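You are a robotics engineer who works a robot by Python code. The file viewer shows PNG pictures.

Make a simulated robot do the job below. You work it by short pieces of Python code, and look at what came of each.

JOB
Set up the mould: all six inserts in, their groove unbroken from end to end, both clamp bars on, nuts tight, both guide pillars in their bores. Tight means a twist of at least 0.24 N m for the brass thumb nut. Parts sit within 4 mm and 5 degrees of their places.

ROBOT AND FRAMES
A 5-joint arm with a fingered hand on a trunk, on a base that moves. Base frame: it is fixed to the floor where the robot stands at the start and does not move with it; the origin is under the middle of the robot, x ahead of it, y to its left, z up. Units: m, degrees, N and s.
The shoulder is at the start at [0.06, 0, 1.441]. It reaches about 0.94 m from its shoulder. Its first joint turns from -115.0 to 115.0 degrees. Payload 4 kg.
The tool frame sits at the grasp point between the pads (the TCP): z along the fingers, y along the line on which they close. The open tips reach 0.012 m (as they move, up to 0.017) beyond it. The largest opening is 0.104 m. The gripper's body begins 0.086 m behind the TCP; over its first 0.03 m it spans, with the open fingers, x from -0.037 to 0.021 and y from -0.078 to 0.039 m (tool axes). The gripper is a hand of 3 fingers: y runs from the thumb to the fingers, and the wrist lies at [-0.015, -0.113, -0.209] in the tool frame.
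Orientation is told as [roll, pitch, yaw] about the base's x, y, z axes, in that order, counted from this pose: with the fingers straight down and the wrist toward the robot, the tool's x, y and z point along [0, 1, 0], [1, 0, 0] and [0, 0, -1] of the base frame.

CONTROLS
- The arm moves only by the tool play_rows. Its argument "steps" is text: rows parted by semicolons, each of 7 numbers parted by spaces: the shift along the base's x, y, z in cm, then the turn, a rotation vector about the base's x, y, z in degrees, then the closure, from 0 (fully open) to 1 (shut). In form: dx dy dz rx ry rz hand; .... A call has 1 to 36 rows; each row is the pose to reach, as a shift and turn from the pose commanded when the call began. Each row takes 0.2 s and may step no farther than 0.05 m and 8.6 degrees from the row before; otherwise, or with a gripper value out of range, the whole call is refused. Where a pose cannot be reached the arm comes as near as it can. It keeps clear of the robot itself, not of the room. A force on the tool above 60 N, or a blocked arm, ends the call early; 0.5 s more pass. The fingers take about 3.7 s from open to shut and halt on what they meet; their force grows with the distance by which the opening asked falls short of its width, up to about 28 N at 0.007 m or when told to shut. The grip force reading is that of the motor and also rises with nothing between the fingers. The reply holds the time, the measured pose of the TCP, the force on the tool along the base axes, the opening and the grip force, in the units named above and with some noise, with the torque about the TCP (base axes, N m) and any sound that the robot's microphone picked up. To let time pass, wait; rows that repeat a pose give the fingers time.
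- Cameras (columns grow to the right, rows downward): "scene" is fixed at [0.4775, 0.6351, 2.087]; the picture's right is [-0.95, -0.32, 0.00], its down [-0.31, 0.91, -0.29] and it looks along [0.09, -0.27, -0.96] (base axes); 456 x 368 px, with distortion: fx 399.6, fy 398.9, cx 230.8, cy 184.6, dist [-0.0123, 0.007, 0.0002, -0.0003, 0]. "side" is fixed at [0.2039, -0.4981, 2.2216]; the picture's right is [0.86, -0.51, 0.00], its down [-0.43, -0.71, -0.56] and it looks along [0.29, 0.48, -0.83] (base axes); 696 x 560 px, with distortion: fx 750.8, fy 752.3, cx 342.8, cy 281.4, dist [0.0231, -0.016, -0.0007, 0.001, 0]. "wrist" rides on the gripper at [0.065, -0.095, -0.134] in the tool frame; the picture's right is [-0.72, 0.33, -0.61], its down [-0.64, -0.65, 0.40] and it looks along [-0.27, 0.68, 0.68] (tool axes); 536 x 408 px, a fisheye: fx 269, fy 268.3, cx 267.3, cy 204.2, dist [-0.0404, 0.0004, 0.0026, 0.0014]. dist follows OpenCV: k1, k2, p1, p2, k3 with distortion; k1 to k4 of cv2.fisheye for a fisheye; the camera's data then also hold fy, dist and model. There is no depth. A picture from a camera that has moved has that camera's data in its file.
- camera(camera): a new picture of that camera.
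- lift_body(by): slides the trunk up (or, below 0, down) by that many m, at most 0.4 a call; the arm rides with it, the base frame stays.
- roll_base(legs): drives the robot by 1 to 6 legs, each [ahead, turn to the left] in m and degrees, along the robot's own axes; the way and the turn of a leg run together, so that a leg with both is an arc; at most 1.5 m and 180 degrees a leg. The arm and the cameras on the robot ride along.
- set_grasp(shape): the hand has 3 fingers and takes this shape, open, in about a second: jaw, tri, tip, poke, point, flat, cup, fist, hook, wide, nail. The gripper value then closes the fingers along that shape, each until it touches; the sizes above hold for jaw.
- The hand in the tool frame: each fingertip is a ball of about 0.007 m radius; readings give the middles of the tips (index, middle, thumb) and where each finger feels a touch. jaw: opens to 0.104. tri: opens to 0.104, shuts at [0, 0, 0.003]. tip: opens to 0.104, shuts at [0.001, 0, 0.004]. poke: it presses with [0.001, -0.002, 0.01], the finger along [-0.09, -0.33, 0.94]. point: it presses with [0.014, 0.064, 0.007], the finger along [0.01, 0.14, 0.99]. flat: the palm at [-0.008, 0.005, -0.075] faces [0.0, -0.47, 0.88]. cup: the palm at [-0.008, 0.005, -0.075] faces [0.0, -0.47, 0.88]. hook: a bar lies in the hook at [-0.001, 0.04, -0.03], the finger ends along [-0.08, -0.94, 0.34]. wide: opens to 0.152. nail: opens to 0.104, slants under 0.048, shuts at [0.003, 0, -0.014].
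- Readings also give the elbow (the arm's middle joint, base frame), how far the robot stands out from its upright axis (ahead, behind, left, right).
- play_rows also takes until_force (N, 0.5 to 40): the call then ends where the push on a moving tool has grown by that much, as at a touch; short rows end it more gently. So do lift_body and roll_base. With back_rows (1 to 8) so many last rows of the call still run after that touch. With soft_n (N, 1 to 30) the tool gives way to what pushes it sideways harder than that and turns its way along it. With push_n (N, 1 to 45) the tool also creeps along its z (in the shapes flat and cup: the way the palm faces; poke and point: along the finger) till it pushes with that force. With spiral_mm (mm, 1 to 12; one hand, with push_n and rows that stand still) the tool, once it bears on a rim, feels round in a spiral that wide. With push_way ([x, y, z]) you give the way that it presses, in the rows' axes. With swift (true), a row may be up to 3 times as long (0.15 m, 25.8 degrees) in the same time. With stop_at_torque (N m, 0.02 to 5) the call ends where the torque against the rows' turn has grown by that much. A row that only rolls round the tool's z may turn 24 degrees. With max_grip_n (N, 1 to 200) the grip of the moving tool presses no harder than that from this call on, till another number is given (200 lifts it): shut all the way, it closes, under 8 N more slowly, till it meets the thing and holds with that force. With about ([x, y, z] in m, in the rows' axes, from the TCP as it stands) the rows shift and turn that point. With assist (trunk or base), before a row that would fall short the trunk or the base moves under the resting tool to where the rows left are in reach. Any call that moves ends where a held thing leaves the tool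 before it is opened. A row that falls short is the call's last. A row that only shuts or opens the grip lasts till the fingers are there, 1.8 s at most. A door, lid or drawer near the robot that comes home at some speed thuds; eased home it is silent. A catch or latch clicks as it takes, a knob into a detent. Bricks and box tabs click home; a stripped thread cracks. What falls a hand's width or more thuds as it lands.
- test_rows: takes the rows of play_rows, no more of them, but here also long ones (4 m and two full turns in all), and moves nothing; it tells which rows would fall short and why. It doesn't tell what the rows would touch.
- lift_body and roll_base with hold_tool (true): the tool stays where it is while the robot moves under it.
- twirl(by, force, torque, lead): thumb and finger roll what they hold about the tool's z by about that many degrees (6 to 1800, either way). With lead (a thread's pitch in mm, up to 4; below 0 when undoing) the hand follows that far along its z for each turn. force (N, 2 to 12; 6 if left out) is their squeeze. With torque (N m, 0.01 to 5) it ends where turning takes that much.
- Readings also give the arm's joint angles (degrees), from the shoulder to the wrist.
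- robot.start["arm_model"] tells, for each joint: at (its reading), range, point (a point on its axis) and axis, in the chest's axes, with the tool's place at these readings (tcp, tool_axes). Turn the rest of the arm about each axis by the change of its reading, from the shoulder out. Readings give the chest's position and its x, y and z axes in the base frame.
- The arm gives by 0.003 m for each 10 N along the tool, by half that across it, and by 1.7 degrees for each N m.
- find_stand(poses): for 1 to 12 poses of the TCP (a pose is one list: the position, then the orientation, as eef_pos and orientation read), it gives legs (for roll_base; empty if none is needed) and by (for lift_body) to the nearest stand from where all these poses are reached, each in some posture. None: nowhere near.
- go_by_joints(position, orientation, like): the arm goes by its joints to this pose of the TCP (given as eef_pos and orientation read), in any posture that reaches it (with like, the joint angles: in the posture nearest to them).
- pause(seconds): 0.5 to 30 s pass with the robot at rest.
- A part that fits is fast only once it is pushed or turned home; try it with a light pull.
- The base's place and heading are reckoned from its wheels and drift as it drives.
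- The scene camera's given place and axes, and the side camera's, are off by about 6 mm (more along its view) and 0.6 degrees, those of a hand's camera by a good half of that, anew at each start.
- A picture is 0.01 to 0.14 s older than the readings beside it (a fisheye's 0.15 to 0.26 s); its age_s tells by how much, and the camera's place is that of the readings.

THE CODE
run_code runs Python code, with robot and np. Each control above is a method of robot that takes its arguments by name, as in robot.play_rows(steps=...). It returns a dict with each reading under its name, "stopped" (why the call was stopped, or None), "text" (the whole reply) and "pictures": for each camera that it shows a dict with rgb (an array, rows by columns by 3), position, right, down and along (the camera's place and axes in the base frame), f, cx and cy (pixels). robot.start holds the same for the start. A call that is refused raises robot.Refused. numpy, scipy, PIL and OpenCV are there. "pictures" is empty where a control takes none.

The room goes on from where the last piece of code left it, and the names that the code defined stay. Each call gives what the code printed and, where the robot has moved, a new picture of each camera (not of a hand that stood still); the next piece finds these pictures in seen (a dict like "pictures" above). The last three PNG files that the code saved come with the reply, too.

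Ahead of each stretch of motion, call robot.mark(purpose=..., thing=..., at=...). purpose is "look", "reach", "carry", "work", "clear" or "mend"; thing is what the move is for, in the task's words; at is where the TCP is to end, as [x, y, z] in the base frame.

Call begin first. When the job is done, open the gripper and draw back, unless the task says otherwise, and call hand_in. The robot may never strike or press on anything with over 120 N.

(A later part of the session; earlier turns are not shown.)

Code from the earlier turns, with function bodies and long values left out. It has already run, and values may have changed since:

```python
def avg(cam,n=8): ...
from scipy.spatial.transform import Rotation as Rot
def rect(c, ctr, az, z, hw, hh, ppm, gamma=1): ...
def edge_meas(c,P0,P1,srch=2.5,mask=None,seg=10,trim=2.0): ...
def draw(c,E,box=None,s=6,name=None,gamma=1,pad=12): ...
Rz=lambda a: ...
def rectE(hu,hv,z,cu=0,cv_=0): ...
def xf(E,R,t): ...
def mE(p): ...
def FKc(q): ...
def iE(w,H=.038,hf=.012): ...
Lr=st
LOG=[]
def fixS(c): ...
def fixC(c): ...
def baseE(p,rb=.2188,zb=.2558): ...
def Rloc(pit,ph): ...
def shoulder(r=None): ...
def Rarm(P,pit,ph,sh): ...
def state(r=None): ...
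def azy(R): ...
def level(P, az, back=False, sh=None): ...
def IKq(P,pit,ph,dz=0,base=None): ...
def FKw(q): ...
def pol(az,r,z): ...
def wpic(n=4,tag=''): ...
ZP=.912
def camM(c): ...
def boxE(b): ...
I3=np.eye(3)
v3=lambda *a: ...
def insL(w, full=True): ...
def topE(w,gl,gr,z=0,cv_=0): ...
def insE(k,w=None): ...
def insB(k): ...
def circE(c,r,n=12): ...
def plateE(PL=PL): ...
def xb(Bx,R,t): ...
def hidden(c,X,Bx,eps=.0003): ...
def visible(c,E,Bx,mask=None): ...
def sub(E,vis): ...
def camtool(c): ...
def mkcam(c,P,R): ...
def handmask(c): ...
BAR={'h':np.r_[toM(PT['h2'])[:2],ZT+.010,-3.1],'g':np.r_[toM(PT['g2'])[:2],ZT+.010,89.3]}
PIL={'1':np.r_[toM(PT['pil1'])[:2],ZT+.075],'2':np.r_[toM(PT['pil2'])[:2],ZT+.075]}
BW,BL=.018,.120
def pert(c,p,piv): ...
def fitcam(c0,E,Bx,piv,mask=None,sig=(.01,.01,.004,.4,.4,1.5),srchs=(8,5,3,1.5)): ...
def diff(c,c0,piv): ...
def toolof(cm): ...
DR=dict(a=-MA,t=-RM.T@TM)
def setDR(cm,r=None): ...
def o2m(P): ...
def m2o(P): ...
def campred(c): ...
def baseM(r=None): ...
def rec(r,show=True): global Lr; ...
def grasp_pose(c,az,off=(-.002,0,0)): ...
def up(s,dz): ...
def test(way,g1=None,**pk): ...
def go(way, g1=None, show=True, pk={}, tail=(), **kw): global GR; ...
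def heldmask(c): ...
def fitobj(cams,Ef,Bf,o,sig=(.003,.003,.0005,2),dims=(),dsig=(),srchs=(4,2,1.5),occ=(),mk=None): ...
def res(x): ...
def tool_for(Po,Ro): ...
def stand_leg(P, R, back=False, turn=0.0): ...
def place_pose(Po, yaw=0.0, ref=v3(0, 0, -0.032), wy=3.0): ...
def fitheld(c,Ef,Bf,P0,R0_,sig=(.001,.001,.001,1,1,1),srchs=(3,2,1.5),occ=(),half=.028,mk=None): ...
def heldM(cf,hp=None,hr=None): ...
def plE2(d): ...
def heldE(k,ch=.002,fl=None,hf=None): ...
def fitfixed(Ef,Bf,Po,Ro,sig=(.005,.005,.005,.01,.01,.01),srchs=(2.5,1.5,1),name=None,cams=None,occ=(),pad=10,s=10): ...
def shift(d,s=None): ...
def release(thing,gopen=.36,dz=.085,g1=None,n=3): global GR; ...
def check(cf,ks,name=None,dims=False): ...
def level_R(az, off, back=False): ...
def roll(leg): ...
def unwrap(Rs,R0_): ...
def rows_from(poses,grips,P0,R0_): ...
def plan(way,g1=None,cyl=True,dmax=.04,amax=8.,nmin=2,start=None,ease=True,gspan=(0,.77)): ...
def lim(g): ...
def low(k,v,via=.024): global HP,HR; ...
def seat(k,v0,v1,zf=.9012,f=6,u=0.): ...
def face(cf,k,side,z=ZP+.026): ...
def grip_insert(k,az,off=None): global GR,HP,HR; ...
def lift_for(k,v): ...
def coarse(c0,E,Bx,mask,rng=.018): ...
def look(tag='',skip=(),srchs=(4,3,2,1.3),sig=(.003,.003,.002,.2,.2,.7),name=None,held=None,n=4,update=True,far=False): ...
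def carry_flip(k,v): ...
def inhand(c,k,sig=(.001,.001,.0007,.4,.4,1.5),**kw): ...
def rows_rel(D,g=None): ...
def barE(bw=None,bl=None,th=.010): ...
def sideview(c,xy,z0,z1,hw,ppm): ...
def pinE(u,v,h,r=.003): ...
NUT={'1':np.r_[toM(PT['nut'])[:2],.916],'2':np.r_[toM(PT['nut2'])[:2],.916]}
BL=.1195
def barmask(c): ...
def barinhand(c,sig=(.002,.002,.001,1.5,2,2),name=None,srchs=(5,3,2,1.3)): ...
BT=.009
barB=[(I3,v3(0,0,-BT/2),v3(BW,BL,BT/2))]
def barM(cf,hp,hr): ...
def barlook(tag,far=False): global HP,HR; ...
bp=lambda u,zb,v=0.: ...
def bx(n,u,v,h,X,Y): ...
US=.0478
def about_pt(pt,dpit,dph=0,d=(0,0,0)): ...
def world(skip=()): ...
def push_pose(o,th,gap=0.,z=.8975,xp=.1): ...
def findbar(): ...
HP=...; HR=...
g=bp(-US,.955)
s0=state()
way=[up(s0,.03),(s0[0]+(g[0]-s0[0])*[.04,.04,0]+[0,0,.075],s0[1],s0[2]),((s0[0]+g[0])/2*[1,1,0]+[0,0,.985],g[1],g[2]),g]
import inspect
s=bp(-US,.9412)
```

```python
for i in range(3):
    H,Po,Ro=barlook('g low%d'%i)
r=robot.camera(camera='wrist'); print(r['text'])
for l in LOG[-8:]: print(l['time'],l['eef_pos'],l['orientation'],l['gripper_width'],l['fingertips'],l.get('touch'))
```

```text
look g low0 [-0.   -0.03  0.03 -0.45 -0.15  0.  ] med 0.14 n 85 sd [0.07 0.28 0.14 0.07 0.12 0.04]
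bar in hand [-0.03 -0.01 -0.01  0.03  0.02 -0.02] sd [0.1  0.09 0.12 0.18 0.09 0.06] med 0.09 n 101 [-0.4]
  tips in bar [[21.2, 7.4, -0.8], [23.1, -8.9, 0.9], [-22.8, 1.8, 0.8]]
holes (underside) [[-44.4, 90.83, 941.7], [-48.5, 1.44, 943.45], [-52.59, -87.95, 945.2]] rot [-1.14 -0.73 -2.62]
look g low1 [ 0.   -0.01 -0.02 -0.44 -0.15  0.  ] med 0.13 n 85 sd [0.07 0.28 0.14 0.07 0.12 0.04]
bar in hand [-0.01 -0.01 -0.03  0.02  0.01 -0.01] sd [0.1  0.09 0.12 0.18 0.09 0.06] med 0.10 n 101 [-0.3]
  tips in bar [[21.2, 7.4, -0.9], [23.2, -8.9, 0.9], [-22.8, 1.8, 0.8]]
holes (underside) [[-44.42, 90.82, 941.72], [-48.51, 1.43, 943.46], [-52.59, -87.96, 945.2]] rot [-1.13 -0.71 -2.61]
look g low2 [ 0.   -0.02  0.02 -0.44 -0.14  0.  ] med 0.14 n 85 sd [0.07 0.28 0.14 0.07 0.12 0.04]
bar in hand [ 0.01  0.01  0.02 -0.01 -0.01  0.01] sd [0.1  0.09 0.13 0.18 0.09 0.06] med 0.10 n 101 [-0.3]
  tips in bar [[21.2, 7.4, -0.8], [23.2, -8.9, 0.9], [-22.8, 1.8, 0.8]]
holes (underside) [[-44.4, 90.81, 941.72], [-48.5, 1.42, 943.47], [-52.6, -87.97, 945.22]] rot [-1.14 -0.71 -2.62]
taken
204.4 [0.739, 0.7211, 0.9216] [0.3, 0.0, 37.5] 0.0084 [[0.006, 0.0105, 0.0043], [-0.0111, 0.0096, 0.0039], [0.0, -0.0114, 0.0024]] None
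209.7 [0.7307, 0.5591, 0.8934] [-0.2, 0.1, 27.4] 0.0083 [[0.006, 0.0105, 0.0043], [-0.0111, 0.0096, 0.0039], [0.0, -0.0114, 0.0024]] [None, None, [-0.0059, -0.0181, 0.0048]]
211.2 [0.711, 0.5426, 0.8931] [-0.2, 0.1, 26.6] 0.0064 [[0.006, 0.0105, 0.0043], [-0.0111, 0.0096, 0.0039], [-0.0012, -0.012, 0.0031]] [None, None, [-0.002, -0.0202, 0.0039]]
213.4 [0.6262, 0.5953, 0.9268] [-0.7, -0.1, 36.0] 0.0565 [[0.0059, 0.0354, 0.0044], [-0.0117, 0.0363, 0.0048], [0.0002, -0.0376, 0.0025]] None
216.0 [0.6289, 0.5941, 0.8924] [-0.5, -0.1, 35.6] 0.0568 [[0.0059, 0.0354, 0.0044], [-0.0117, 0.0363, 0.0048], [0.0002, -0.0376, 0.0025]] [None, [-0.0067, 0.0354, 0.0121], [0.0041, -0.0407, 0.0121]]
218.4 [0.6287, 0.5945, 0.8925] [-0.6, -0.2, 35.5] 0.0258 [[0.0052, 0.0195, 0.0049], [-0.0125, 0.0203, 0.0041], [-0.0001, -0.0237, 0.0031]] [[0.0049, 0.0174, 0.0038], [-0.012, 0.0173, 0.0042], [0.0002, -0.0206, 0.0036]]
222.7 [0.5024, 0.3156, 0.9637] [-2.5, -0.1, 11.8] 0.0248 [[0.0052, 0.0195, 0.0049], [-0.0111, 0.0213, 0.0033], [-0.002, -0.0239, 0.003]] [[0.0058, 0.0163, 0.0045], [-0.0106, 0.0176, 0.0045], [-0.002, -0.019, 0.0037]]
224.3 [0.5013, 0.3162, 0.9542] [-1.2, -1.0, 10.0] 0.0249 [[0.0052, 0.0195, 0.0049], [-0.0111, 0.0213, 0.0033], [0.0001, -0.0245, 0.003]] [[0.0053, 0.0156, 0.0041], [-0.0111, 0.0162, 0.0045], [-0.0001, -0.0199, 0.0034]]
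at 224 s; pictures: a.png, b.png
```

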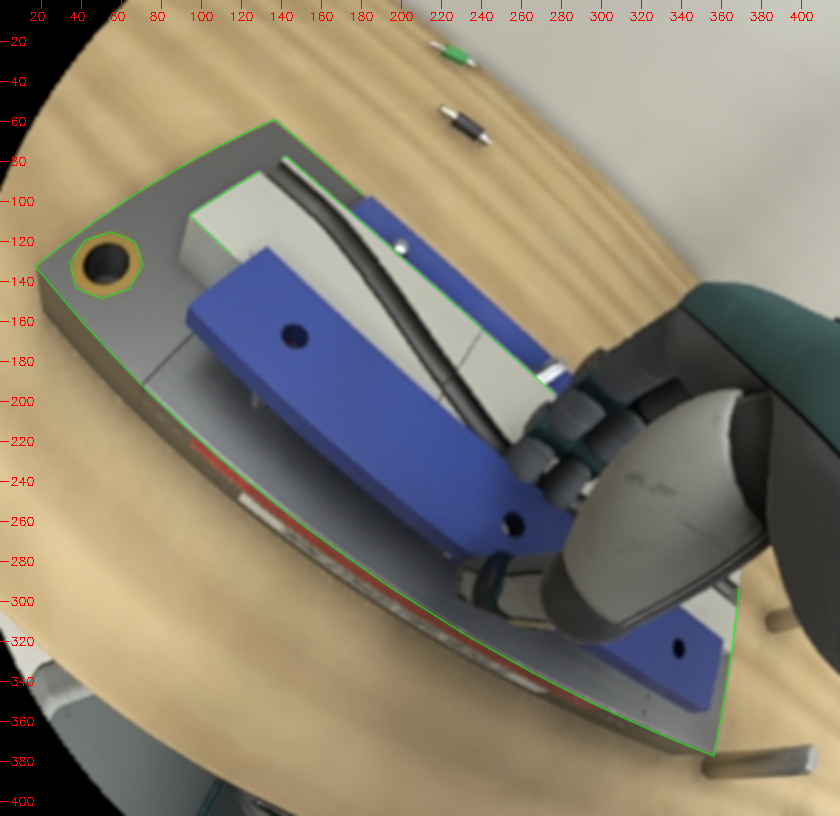

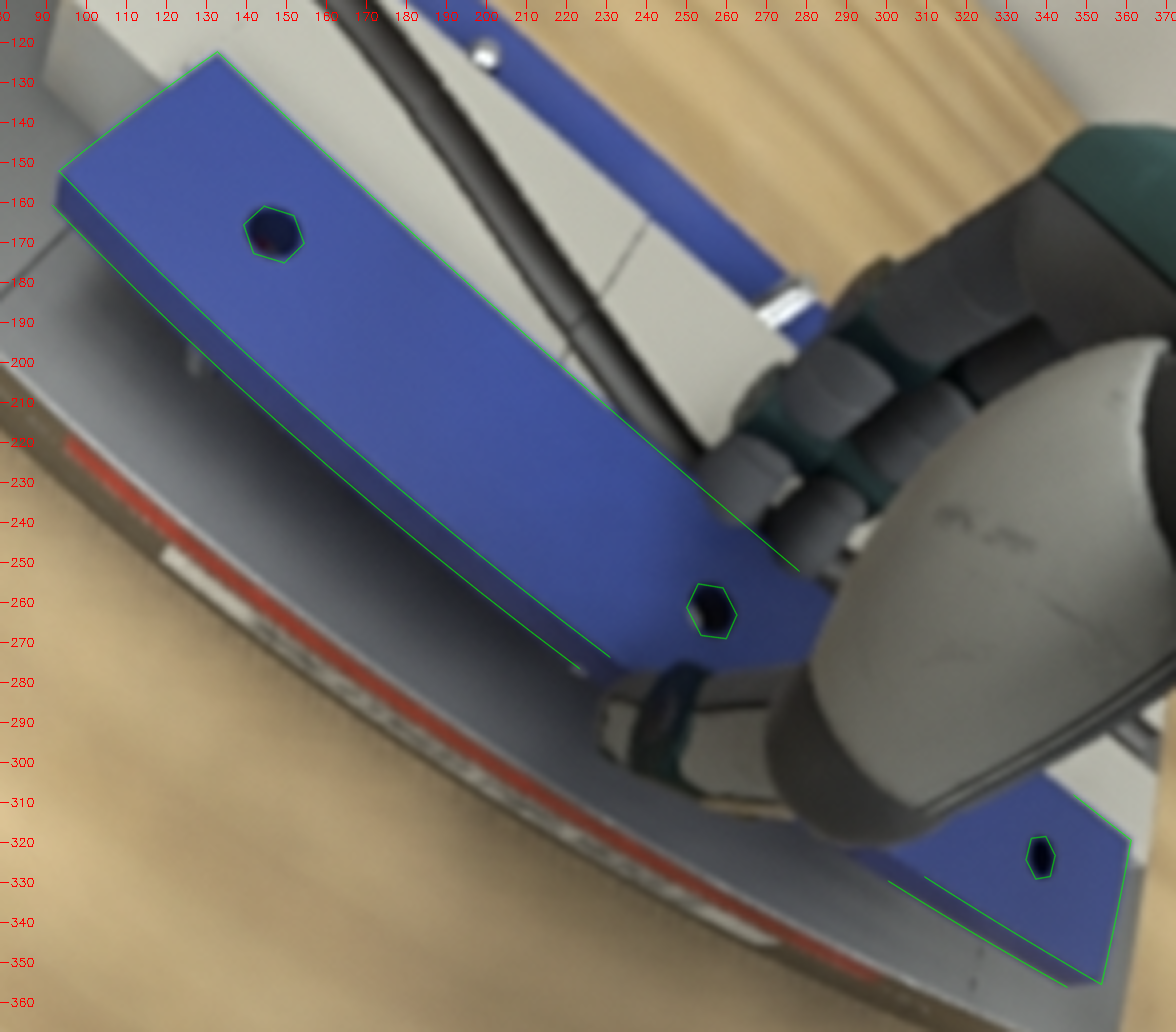

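```python
s=bp(-US,.9412); print(s,place_pose.err,state())
go([s],pk=dict(dmax=.006,amax=1.2)); H,Po,Ro=barlook('g low')
```

```text
(array([0.5023, 0.3154, 0.9518]), np.float64(142.68704146873586), np.float64(-5.1371846118392295)) [-2.5927  0.1979 -0.0485] (array([0.5013, 0.3162, 0.9542]), np.float64(141.98603647387816), np.float64(-2.063544162466695))
t 225.7 M [-45.6   3.7 953.7] o [-3.0, -0.2, 12.2] F [0.1, -0.2, -5.4] T [0.01, -0.01, 0.01] w 0.0249 g 27.9 q [90.3, 52.0, 143.9, -53.2, -4.8] stop None
    {'touch': [[0.005, 0.0162, 0.0042], [-0.0114, 0.017, 0.0036], [-0.0005, -0.02, 0.0034]], "joints allow a turn about the tool's z of": [0.0, 0.0]}
look g low [-0.27 -1.15 -0.39 -0.31 -0.19  0.22] med 0.15 n 85 sd [0.06 0.27 0.14 0.07 0.11 0.04]
bar in hand [ 0.08  0.    0.03 -0.07 -0.21  0.09] sd [0.1  0.08 0.12 0.18 0.09 0.06] med 0.09 n 101 [0.1]
  tips in bar [[21.2, 7.3, -0.8], [23.2, -8.9, 0.9], [-22.8, 1.7, 0.8]]
holes (underside) [[-47.11, 89.39, 935.74], [-47.57, 0.02, 940.44], [-48.03, -89.36, 945.14]] rot [-3.01 -0.07 -0.3 ]
at 226 s; pictures: scene, wrist, side, a.png, b.png
```

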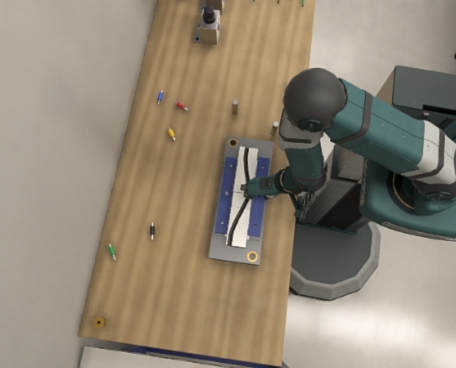

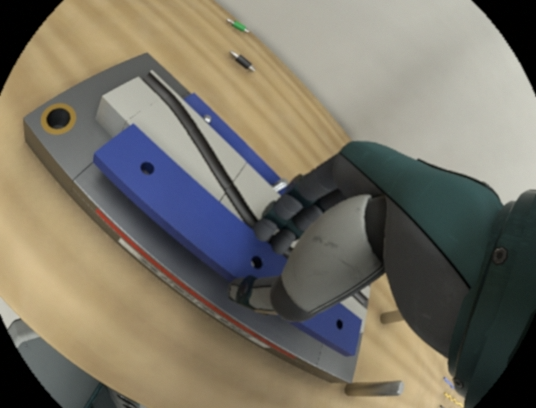

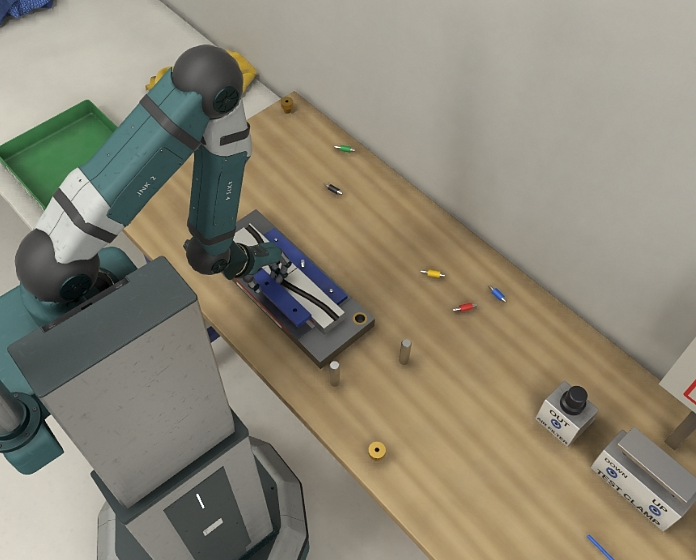

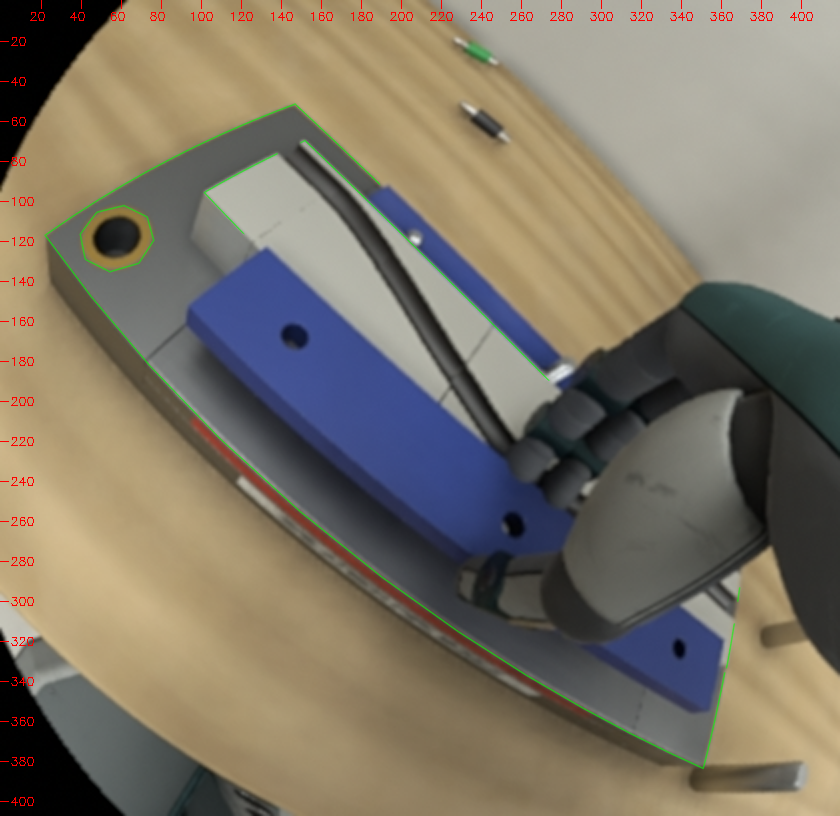

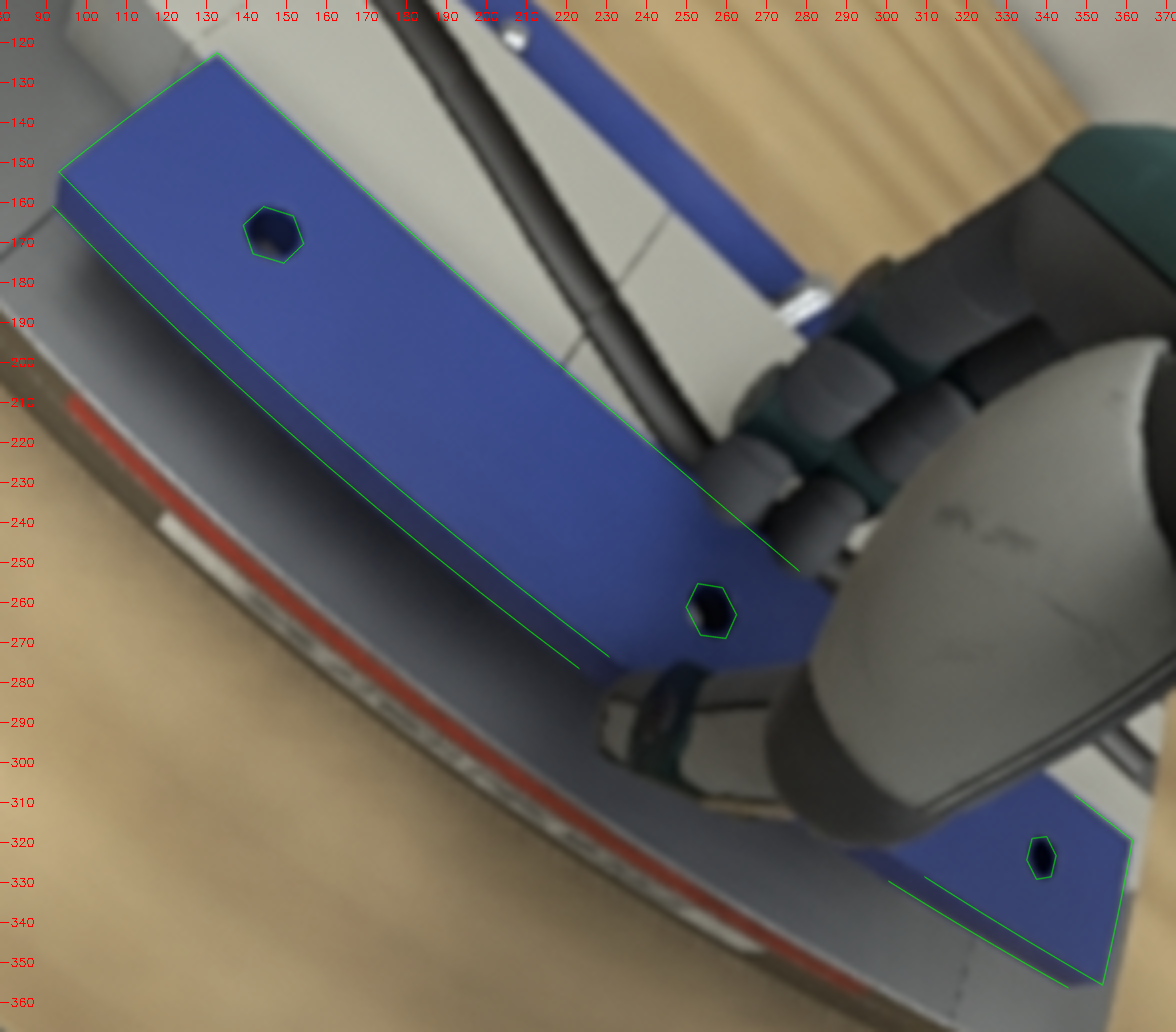

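```python
D=[(-.0002,0,-z) for z in(.001,.0025,.004,.0052,.0062,.0068,.007,.007)]
rec(robot.play_rows(steps=rows_rel(D),until_force=4.5)); H,Po,Ro=barlook('g on')
```

```text
t 227.2 M [-46.9   2.2 949.4] o [-3.0, -0.3, 12.2] F [-0.9, 0.1, -5.2] T [0.05, -0.03, 0.01] w 0.0249 g 27.7 q [90.2, 52.5, 143.6, -53.5, -4.7] stop stopped in row 5: the force on the tool changed by as much as was asked; the commanded pose now lies on the row's line, as far along as the tool got
    {'touch': [[0.0052, 0.016, 0.0042], [-0.0108, 0.0163, 0.0038], [-0.0014, -0.0197, 0.0031]], "joints allow a turn about the tool's z of": [0.0, 0.0], 'stopped in row 5': "the force on the tool changed by as much as was asked; the commanded pose now lies on the row's line, as far along as the tool got"}
look g on [ 1.26  1.04  1.51 -0.26 -0.2  -0.01] med 0.13 n 86 sd [0.06 0.25 0.14 0.07 0.11 0.04]
bar in hand [-0.51 -0.26 -0.23  0.09  0.08 -1.18] sd [0.11 0.09 0.13 0.18 0.09 0.06] med 0.11 n 104 [0.4]
  tips in bar [[21.6, 7.4, -1.0], [23.2, -8.9, 0.7], [-21.9, 2.0, 1.1]]
holes (underside) [[-48.92, 89.55, 933.77], [-47.57, 0.17, 938.29], [-46.21, -89.2, 942.82]] rot [-2.9  -0.04  0.87]
at 227 s; pictures: scene, wrist, side, a.png, b.png
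```

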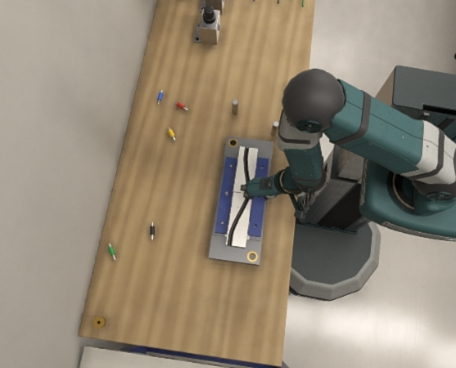

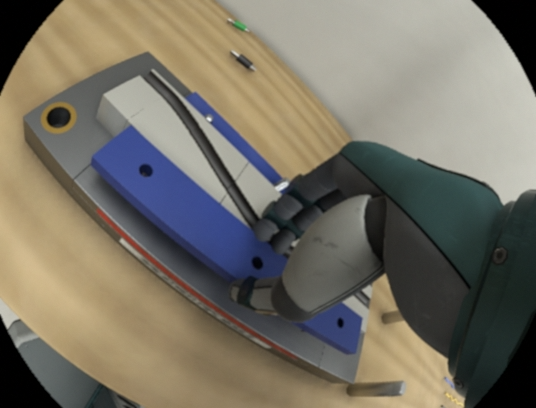

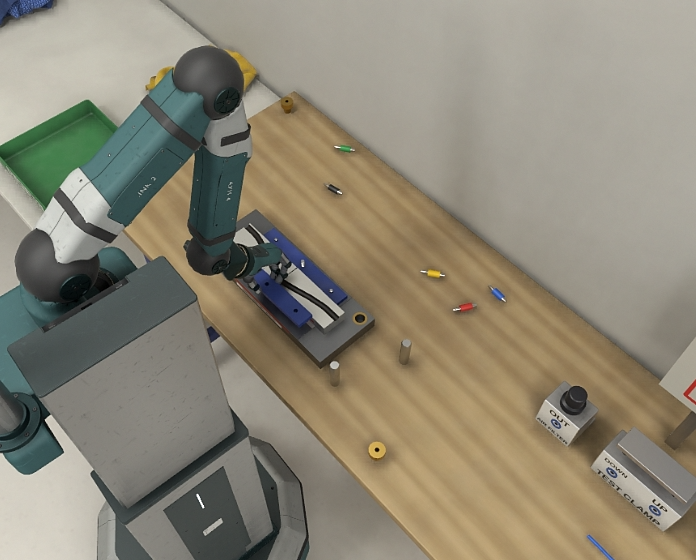

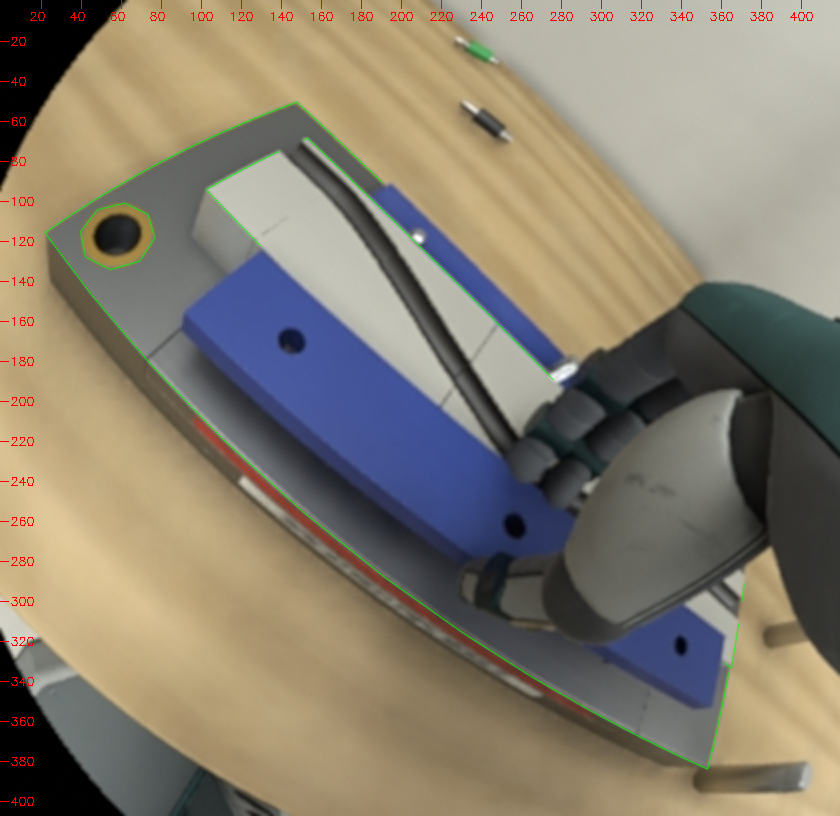

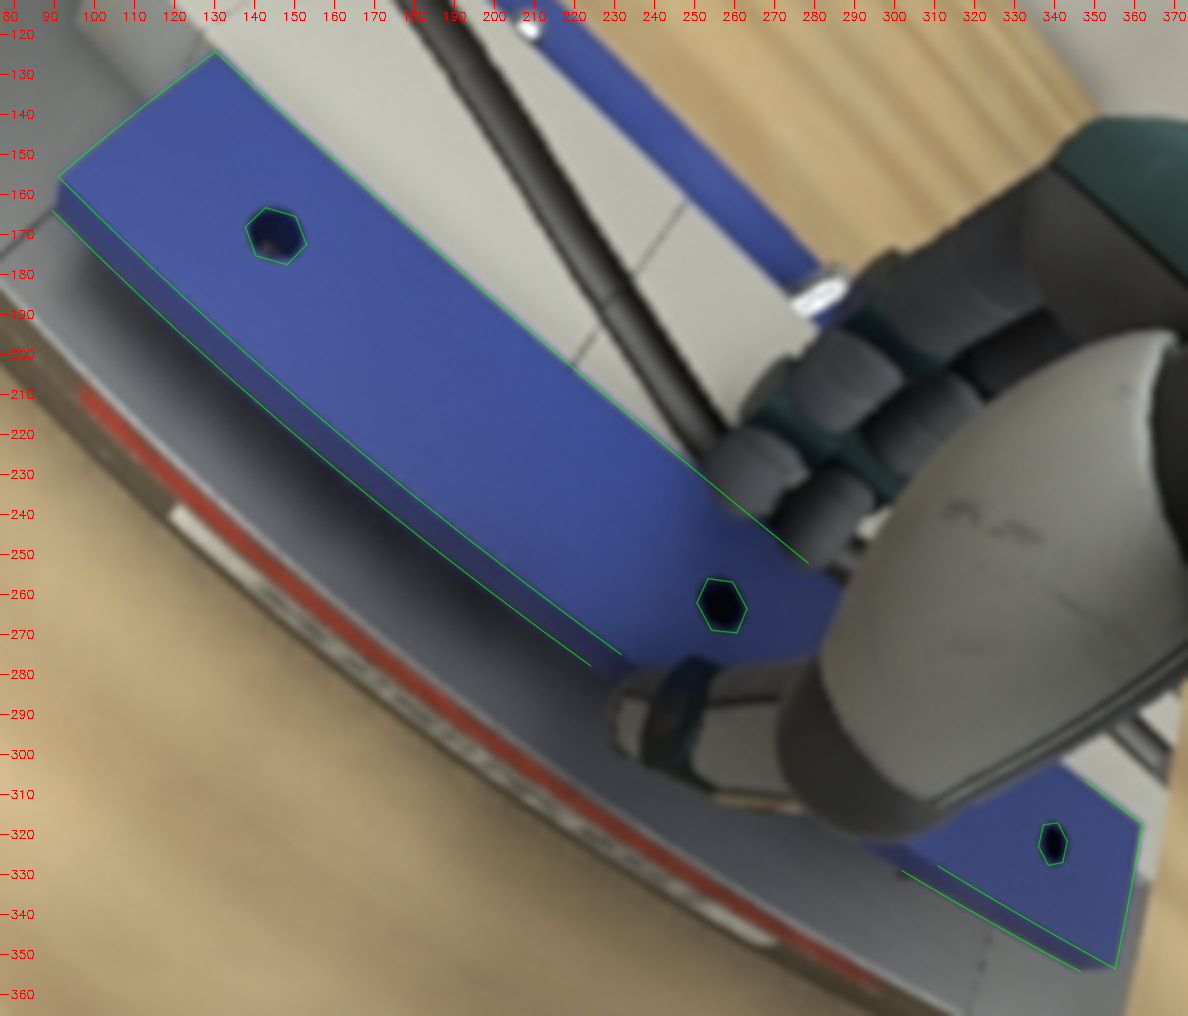

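```python
s=about_pt(v3(0,.02,.012),-3.,dph=.7,d=(-.0001,0,-.0008))
R=Rz(DR['a'])@Rarm(*s,shoulder()); P=o2m(s[0]); Ro_=R@HR; Po_=P+R@HP
print([( (Po_+Ro_@v3(0,v,-BT))*1000).round(1) for v in(.0895,0,-.0895)],Rot.from_matrix(Ro_).as_rotvec(degrees=True).round(2))
s0=state(); R=Rz(DR['a'])@Rarm(*s0,shoulder()); P=o2m(s0[0]); Ro_=R@HR; Po_=P+R@HP
print([( (Po_+Ro_@v3(0,v,-BT))*1000).round(1) for v in(.0895,0,-.0895)],Rot.from_matrix(Ro_).as_rotvec(degrees=True).round(2), IKq(*s))
```

```text
[array([-48.1,  89.9, 932.8]), array([-47.7,   0.5, 936.3]), array([-47.2, -88.9, 939.8])] [-2.23 -2.87  0.32]
[array([-49.1,  89.7, 934.4]), array([-47.6,   0.3, 938.3]), array([-46.1, -89.1, 942.1])] [-2.47  0.14  0.98] (array([ 90.1456,  55.1276, 144.0338, -59.5623,  -4.0046]), np.float64(5.30513172688716e-12))
at 227 s; pictures: none, as the robot has not moved
```

```python
s=about_pt(v3(0,.02,.012),-3.,dph=.7,d=(-.0001,-.0002,-.0008))
go([s],pk=dict(amax=1.2),until_force=6); H,Po,Ro=barlook('g rock')
```

```text
t 228.8 M [-45.8   3.  950.6] o [-2.7, -3.2, 11.9] F [-0.6, -0.2, -3.2] T [0.04, -0.06, 0.0] w 0.0249 g 28.1 q [90.3, 54.6, 144.4, -59.3, -4.1] stop None
    {'touch': [[0.0051, 0.0169, 0.005], [-0.0117, 0.0161, 0.0043], [-0.001, -0.0194, 0.0033]], "joints allow a turn about the tool's z of": [0.0, 0.0]}
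look g rock [-0.78  0.32 -0.83 -0.36 -0.09 -0.22] med 0.15 n 85 sd [0.07 0.28 0.15 0.07 0.13 0.04]
bar in hand [-0.06  0.    0.01 -0.    1.04 -0.04] sd [0.1  0.08 0.13 0.18 0.09 0.06] med 0.10 n 103 [0.8]
  tips in bar [[21.6, 7.4, -1.1], [23.2, -8.9, 0.9], [-21.9, 2.1, 1.1]]
holes (underside) [[-48.44, 89.85, 934.43], [-47.91, 0.39, 937.06], [-47.38, -89.07, 939.68]] rot [-1.67 -2.84  0.38]
at 229 s; pictures: scene, wrist, side, a.png, b.png
```

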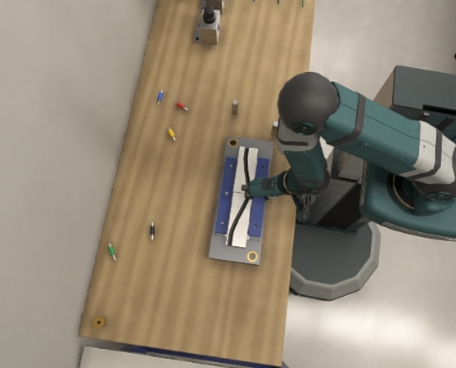

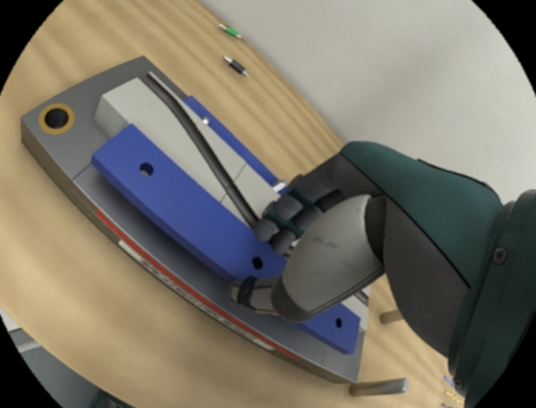

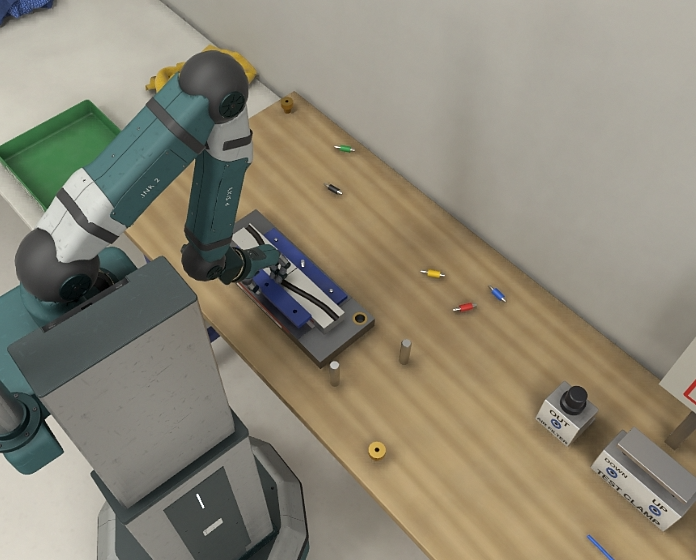

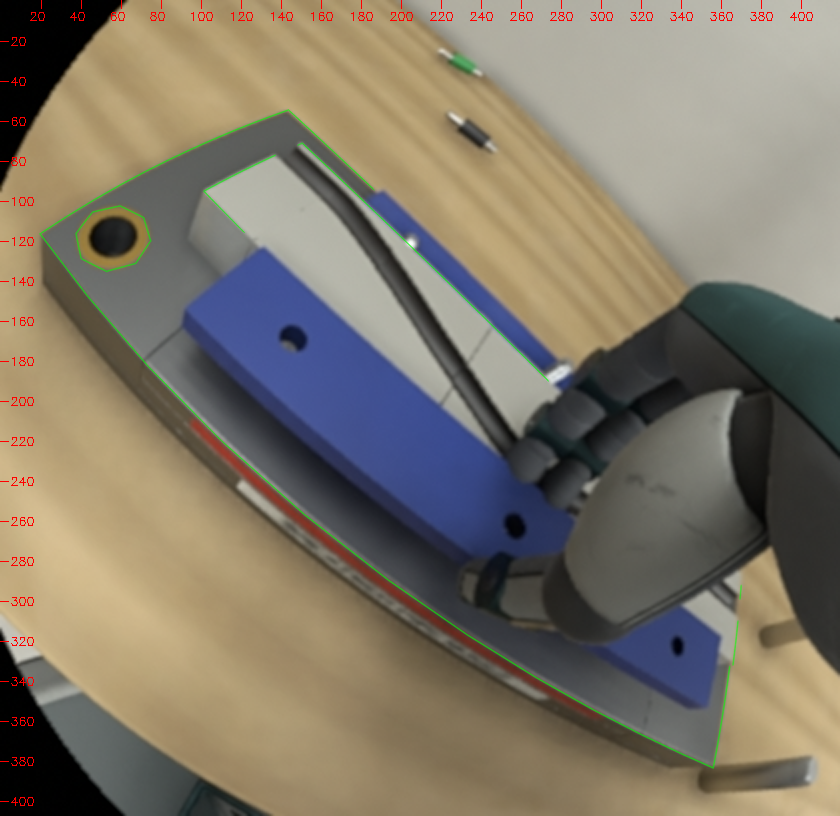

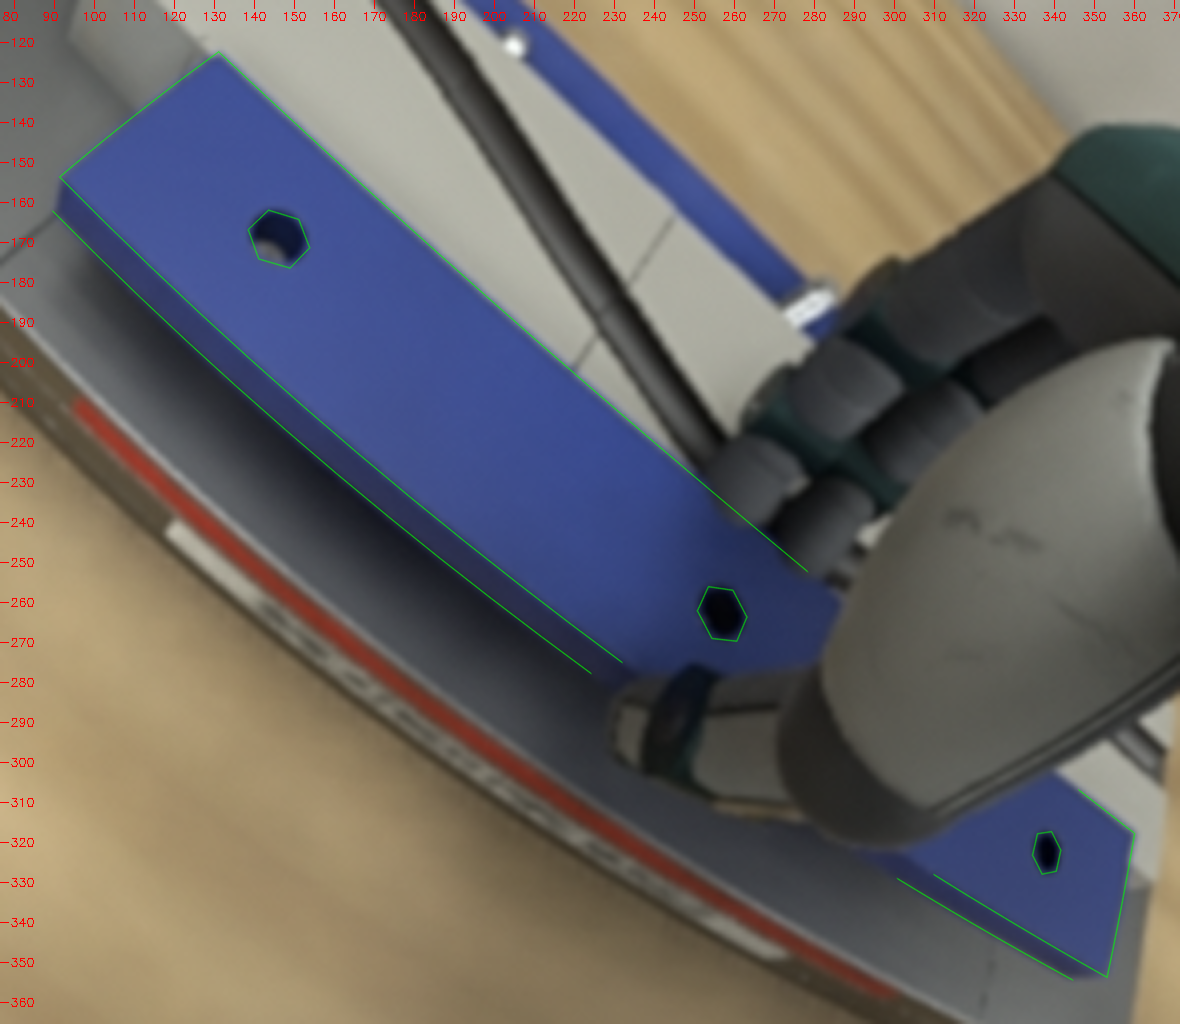

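```python
robot.mark(purpose='clear',thing='second clamp bar',at=list(Lr['eef_pos']))
r=rec(robot.play_rows(steps='0 0 0 0 0 0 0.58')); GR=.58
BAR['g']=v3(-US,0,ZP+.0098,0)
cf=look('g rel',skip='g',name='a.png')
draw(cf,xf(barE(th=.0095)+sum([circE(v3(0,v,0),.0045,8) for v in(-.0895,0,.0895)],[]),I3,BAR['g'][:3]),name='b.png',s=4)
```

```text
t 230.1 M [-47.8   4.1 948.8] o [-2.7, -3.2, 11.9] F [-0.1, 0.9, 0.4] T [0.04, -0.01, -0.02] w 0.0445 g 0.0 q [90.3, 54.9, 144.4, -59.5, -4.2] stop None
    {'mean force': [0.34, -0.05, 0.12], "joints allow a turn about the tool's z of": [0.0, 0.0]}
look g rel [ 0.91 -1.89 -0.88  0.05 -0.2   0.17] med 0.09 n 107 sd [0.09 0.19 0.16 0.07 0.06 0.04]
at 230 s; pictures: scene, wrist, side, a.png, b.png
```

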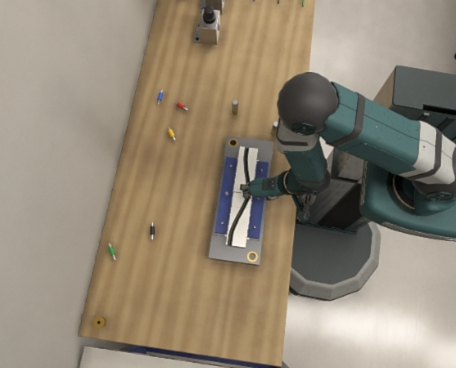

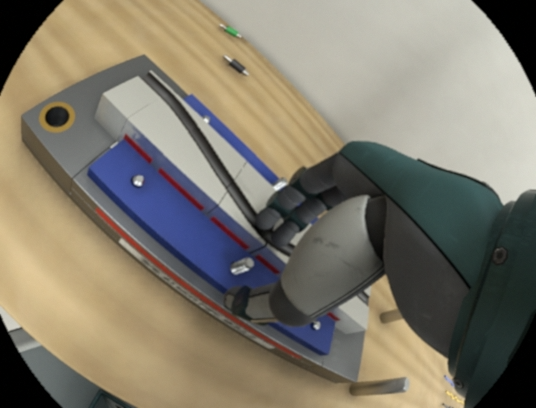

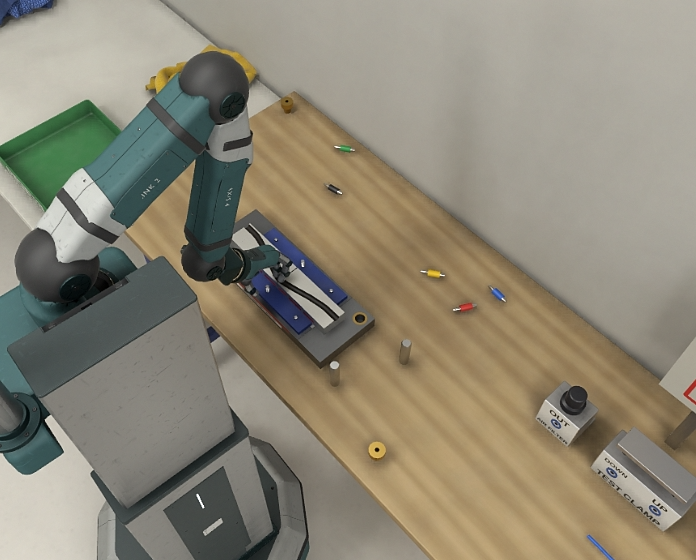

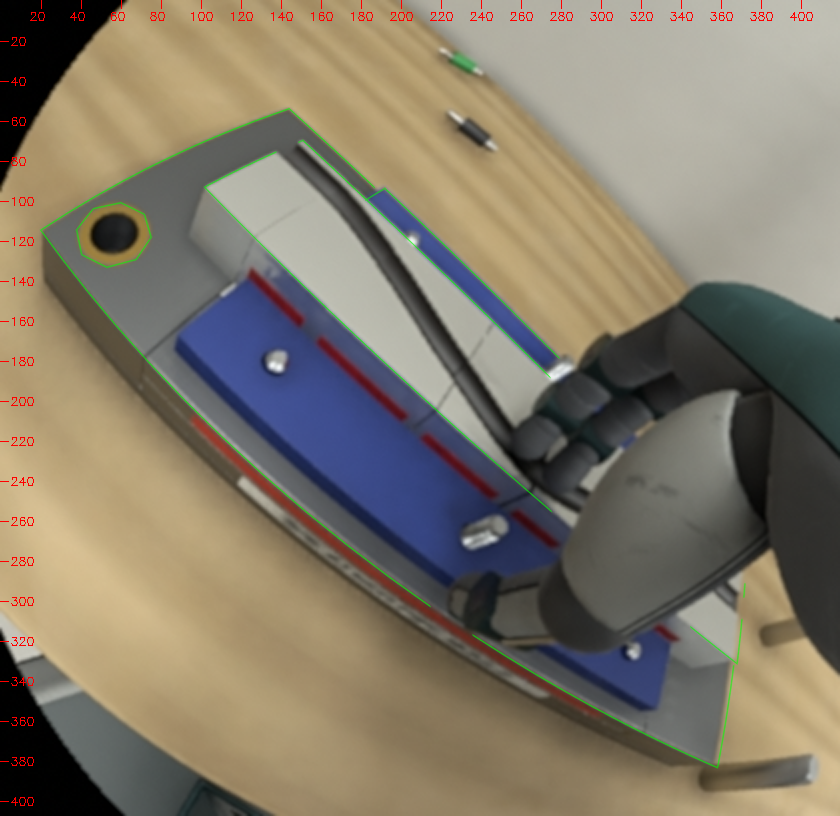

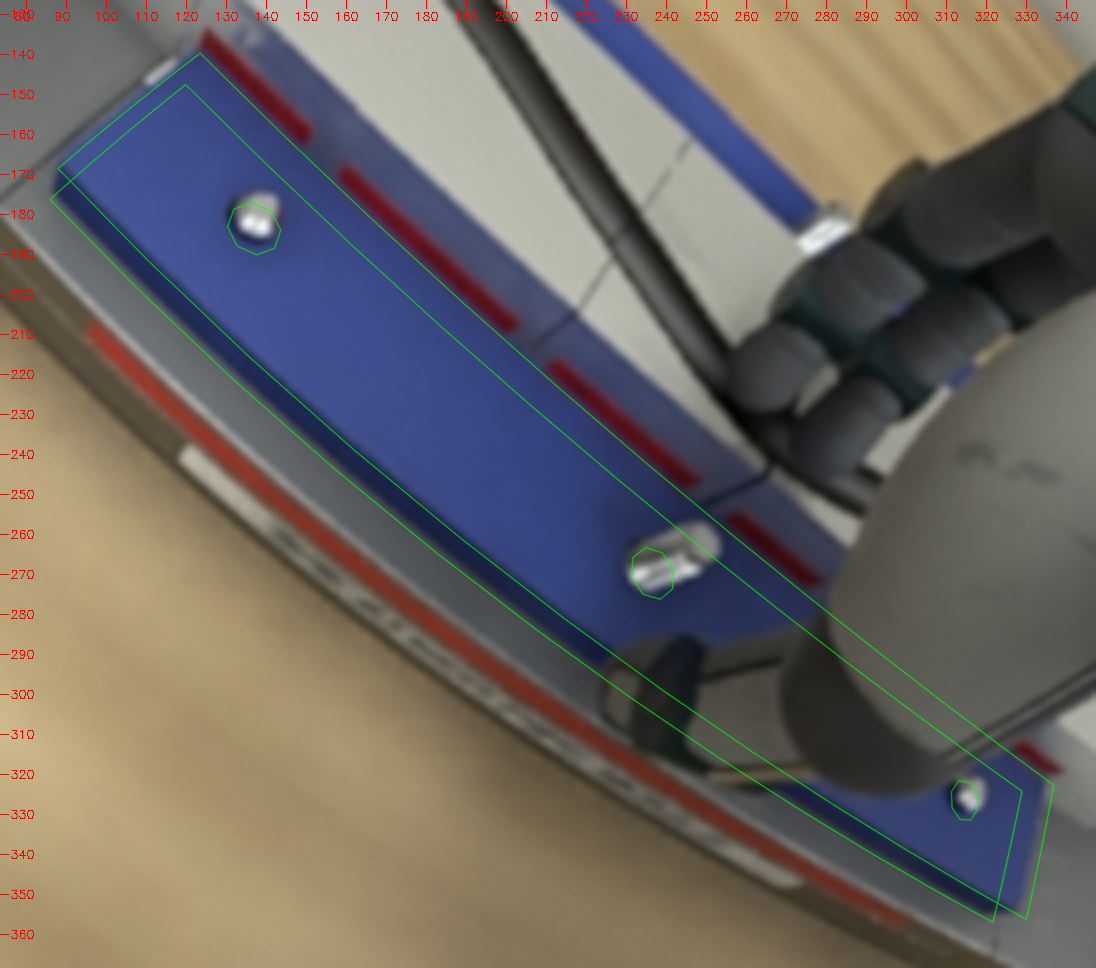

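```python
p,Ev,inf=fitobj([cf],lambda:rectE(BW,BL,0),barB,BAR['g'],sig=(.002,.002,.002,1),srchs=(3,2,1.3)); print('bar g',(p*[1e3,1e3,1e3,1]).round(2),inf['med'])
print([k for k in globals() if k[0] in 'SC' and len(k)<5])
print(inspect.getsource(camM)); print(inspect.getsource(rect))
bs=np.array([o2m([*l['robot x, y, heading'][:2],0])[:2] for l in LOG]); print(bs.min(0),bs.max(0))
cS=camM(fixS(avg('side',8))); cC=camM(fixC(avg('scene',8)))
E=[(v3(.405,-.3,.8825),v3(.405,.458,.8825)),(v3(.405,.458,.8825),v3(-.168,.458,.8825))]+circE(NUT['2'],.015)
draw(cS,E,box=(150,0,400,190),s=4,name='a.png'); draw(cC,E,box=(30,230,190,368),s=6,name='b.png'); print(NUT,PIL)
```

```text
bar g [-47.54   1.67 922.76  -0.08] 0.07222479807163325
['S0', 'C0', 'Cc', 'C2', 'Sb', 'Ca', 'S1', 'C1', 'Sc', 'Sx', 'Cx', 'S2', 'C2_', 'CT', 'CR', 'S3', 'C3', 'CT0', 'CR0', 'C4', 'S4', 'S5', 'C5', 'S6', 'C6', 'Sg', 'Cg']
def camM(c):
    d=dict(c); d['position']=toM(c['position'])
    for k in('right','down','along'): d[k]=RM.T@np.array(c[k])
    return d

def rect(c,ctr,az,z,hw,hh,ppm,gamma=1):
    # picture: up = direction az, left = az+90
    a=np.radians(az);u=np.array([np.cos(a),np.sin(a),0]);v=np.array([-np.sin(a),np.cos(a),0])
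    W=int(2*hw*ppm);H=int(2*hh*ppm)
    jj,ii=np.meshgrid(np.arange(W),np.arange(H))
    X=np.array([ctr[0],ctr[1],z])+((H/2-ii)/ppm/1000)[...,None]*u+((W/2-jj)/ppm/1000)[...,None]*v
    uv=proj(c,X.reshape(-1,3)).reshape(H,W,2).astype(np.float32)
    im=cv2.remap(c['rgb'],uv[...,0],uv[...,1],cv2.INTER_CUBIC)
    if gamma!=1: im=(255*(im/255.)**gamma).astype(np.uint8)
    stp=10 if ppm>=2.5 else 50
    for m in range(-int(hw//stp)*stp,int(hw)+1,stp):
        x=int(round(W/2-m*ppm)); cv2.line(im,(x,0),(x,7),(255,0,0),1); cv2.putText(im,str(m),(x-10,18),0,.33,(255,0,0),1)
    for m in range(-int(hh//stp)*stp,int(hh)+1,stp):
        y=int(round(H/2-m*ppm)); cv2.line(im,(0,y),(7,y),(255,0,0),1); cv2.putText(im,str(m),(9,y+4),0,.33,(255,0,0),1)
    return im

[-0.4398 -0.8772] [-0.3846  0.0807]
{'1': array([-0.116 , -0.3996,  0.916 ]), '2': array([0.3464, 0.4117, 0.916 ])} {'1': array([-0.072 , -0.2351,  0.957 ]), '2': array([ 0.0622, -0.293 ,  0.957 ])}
at 230 s; pictures: a.png, b.png
```

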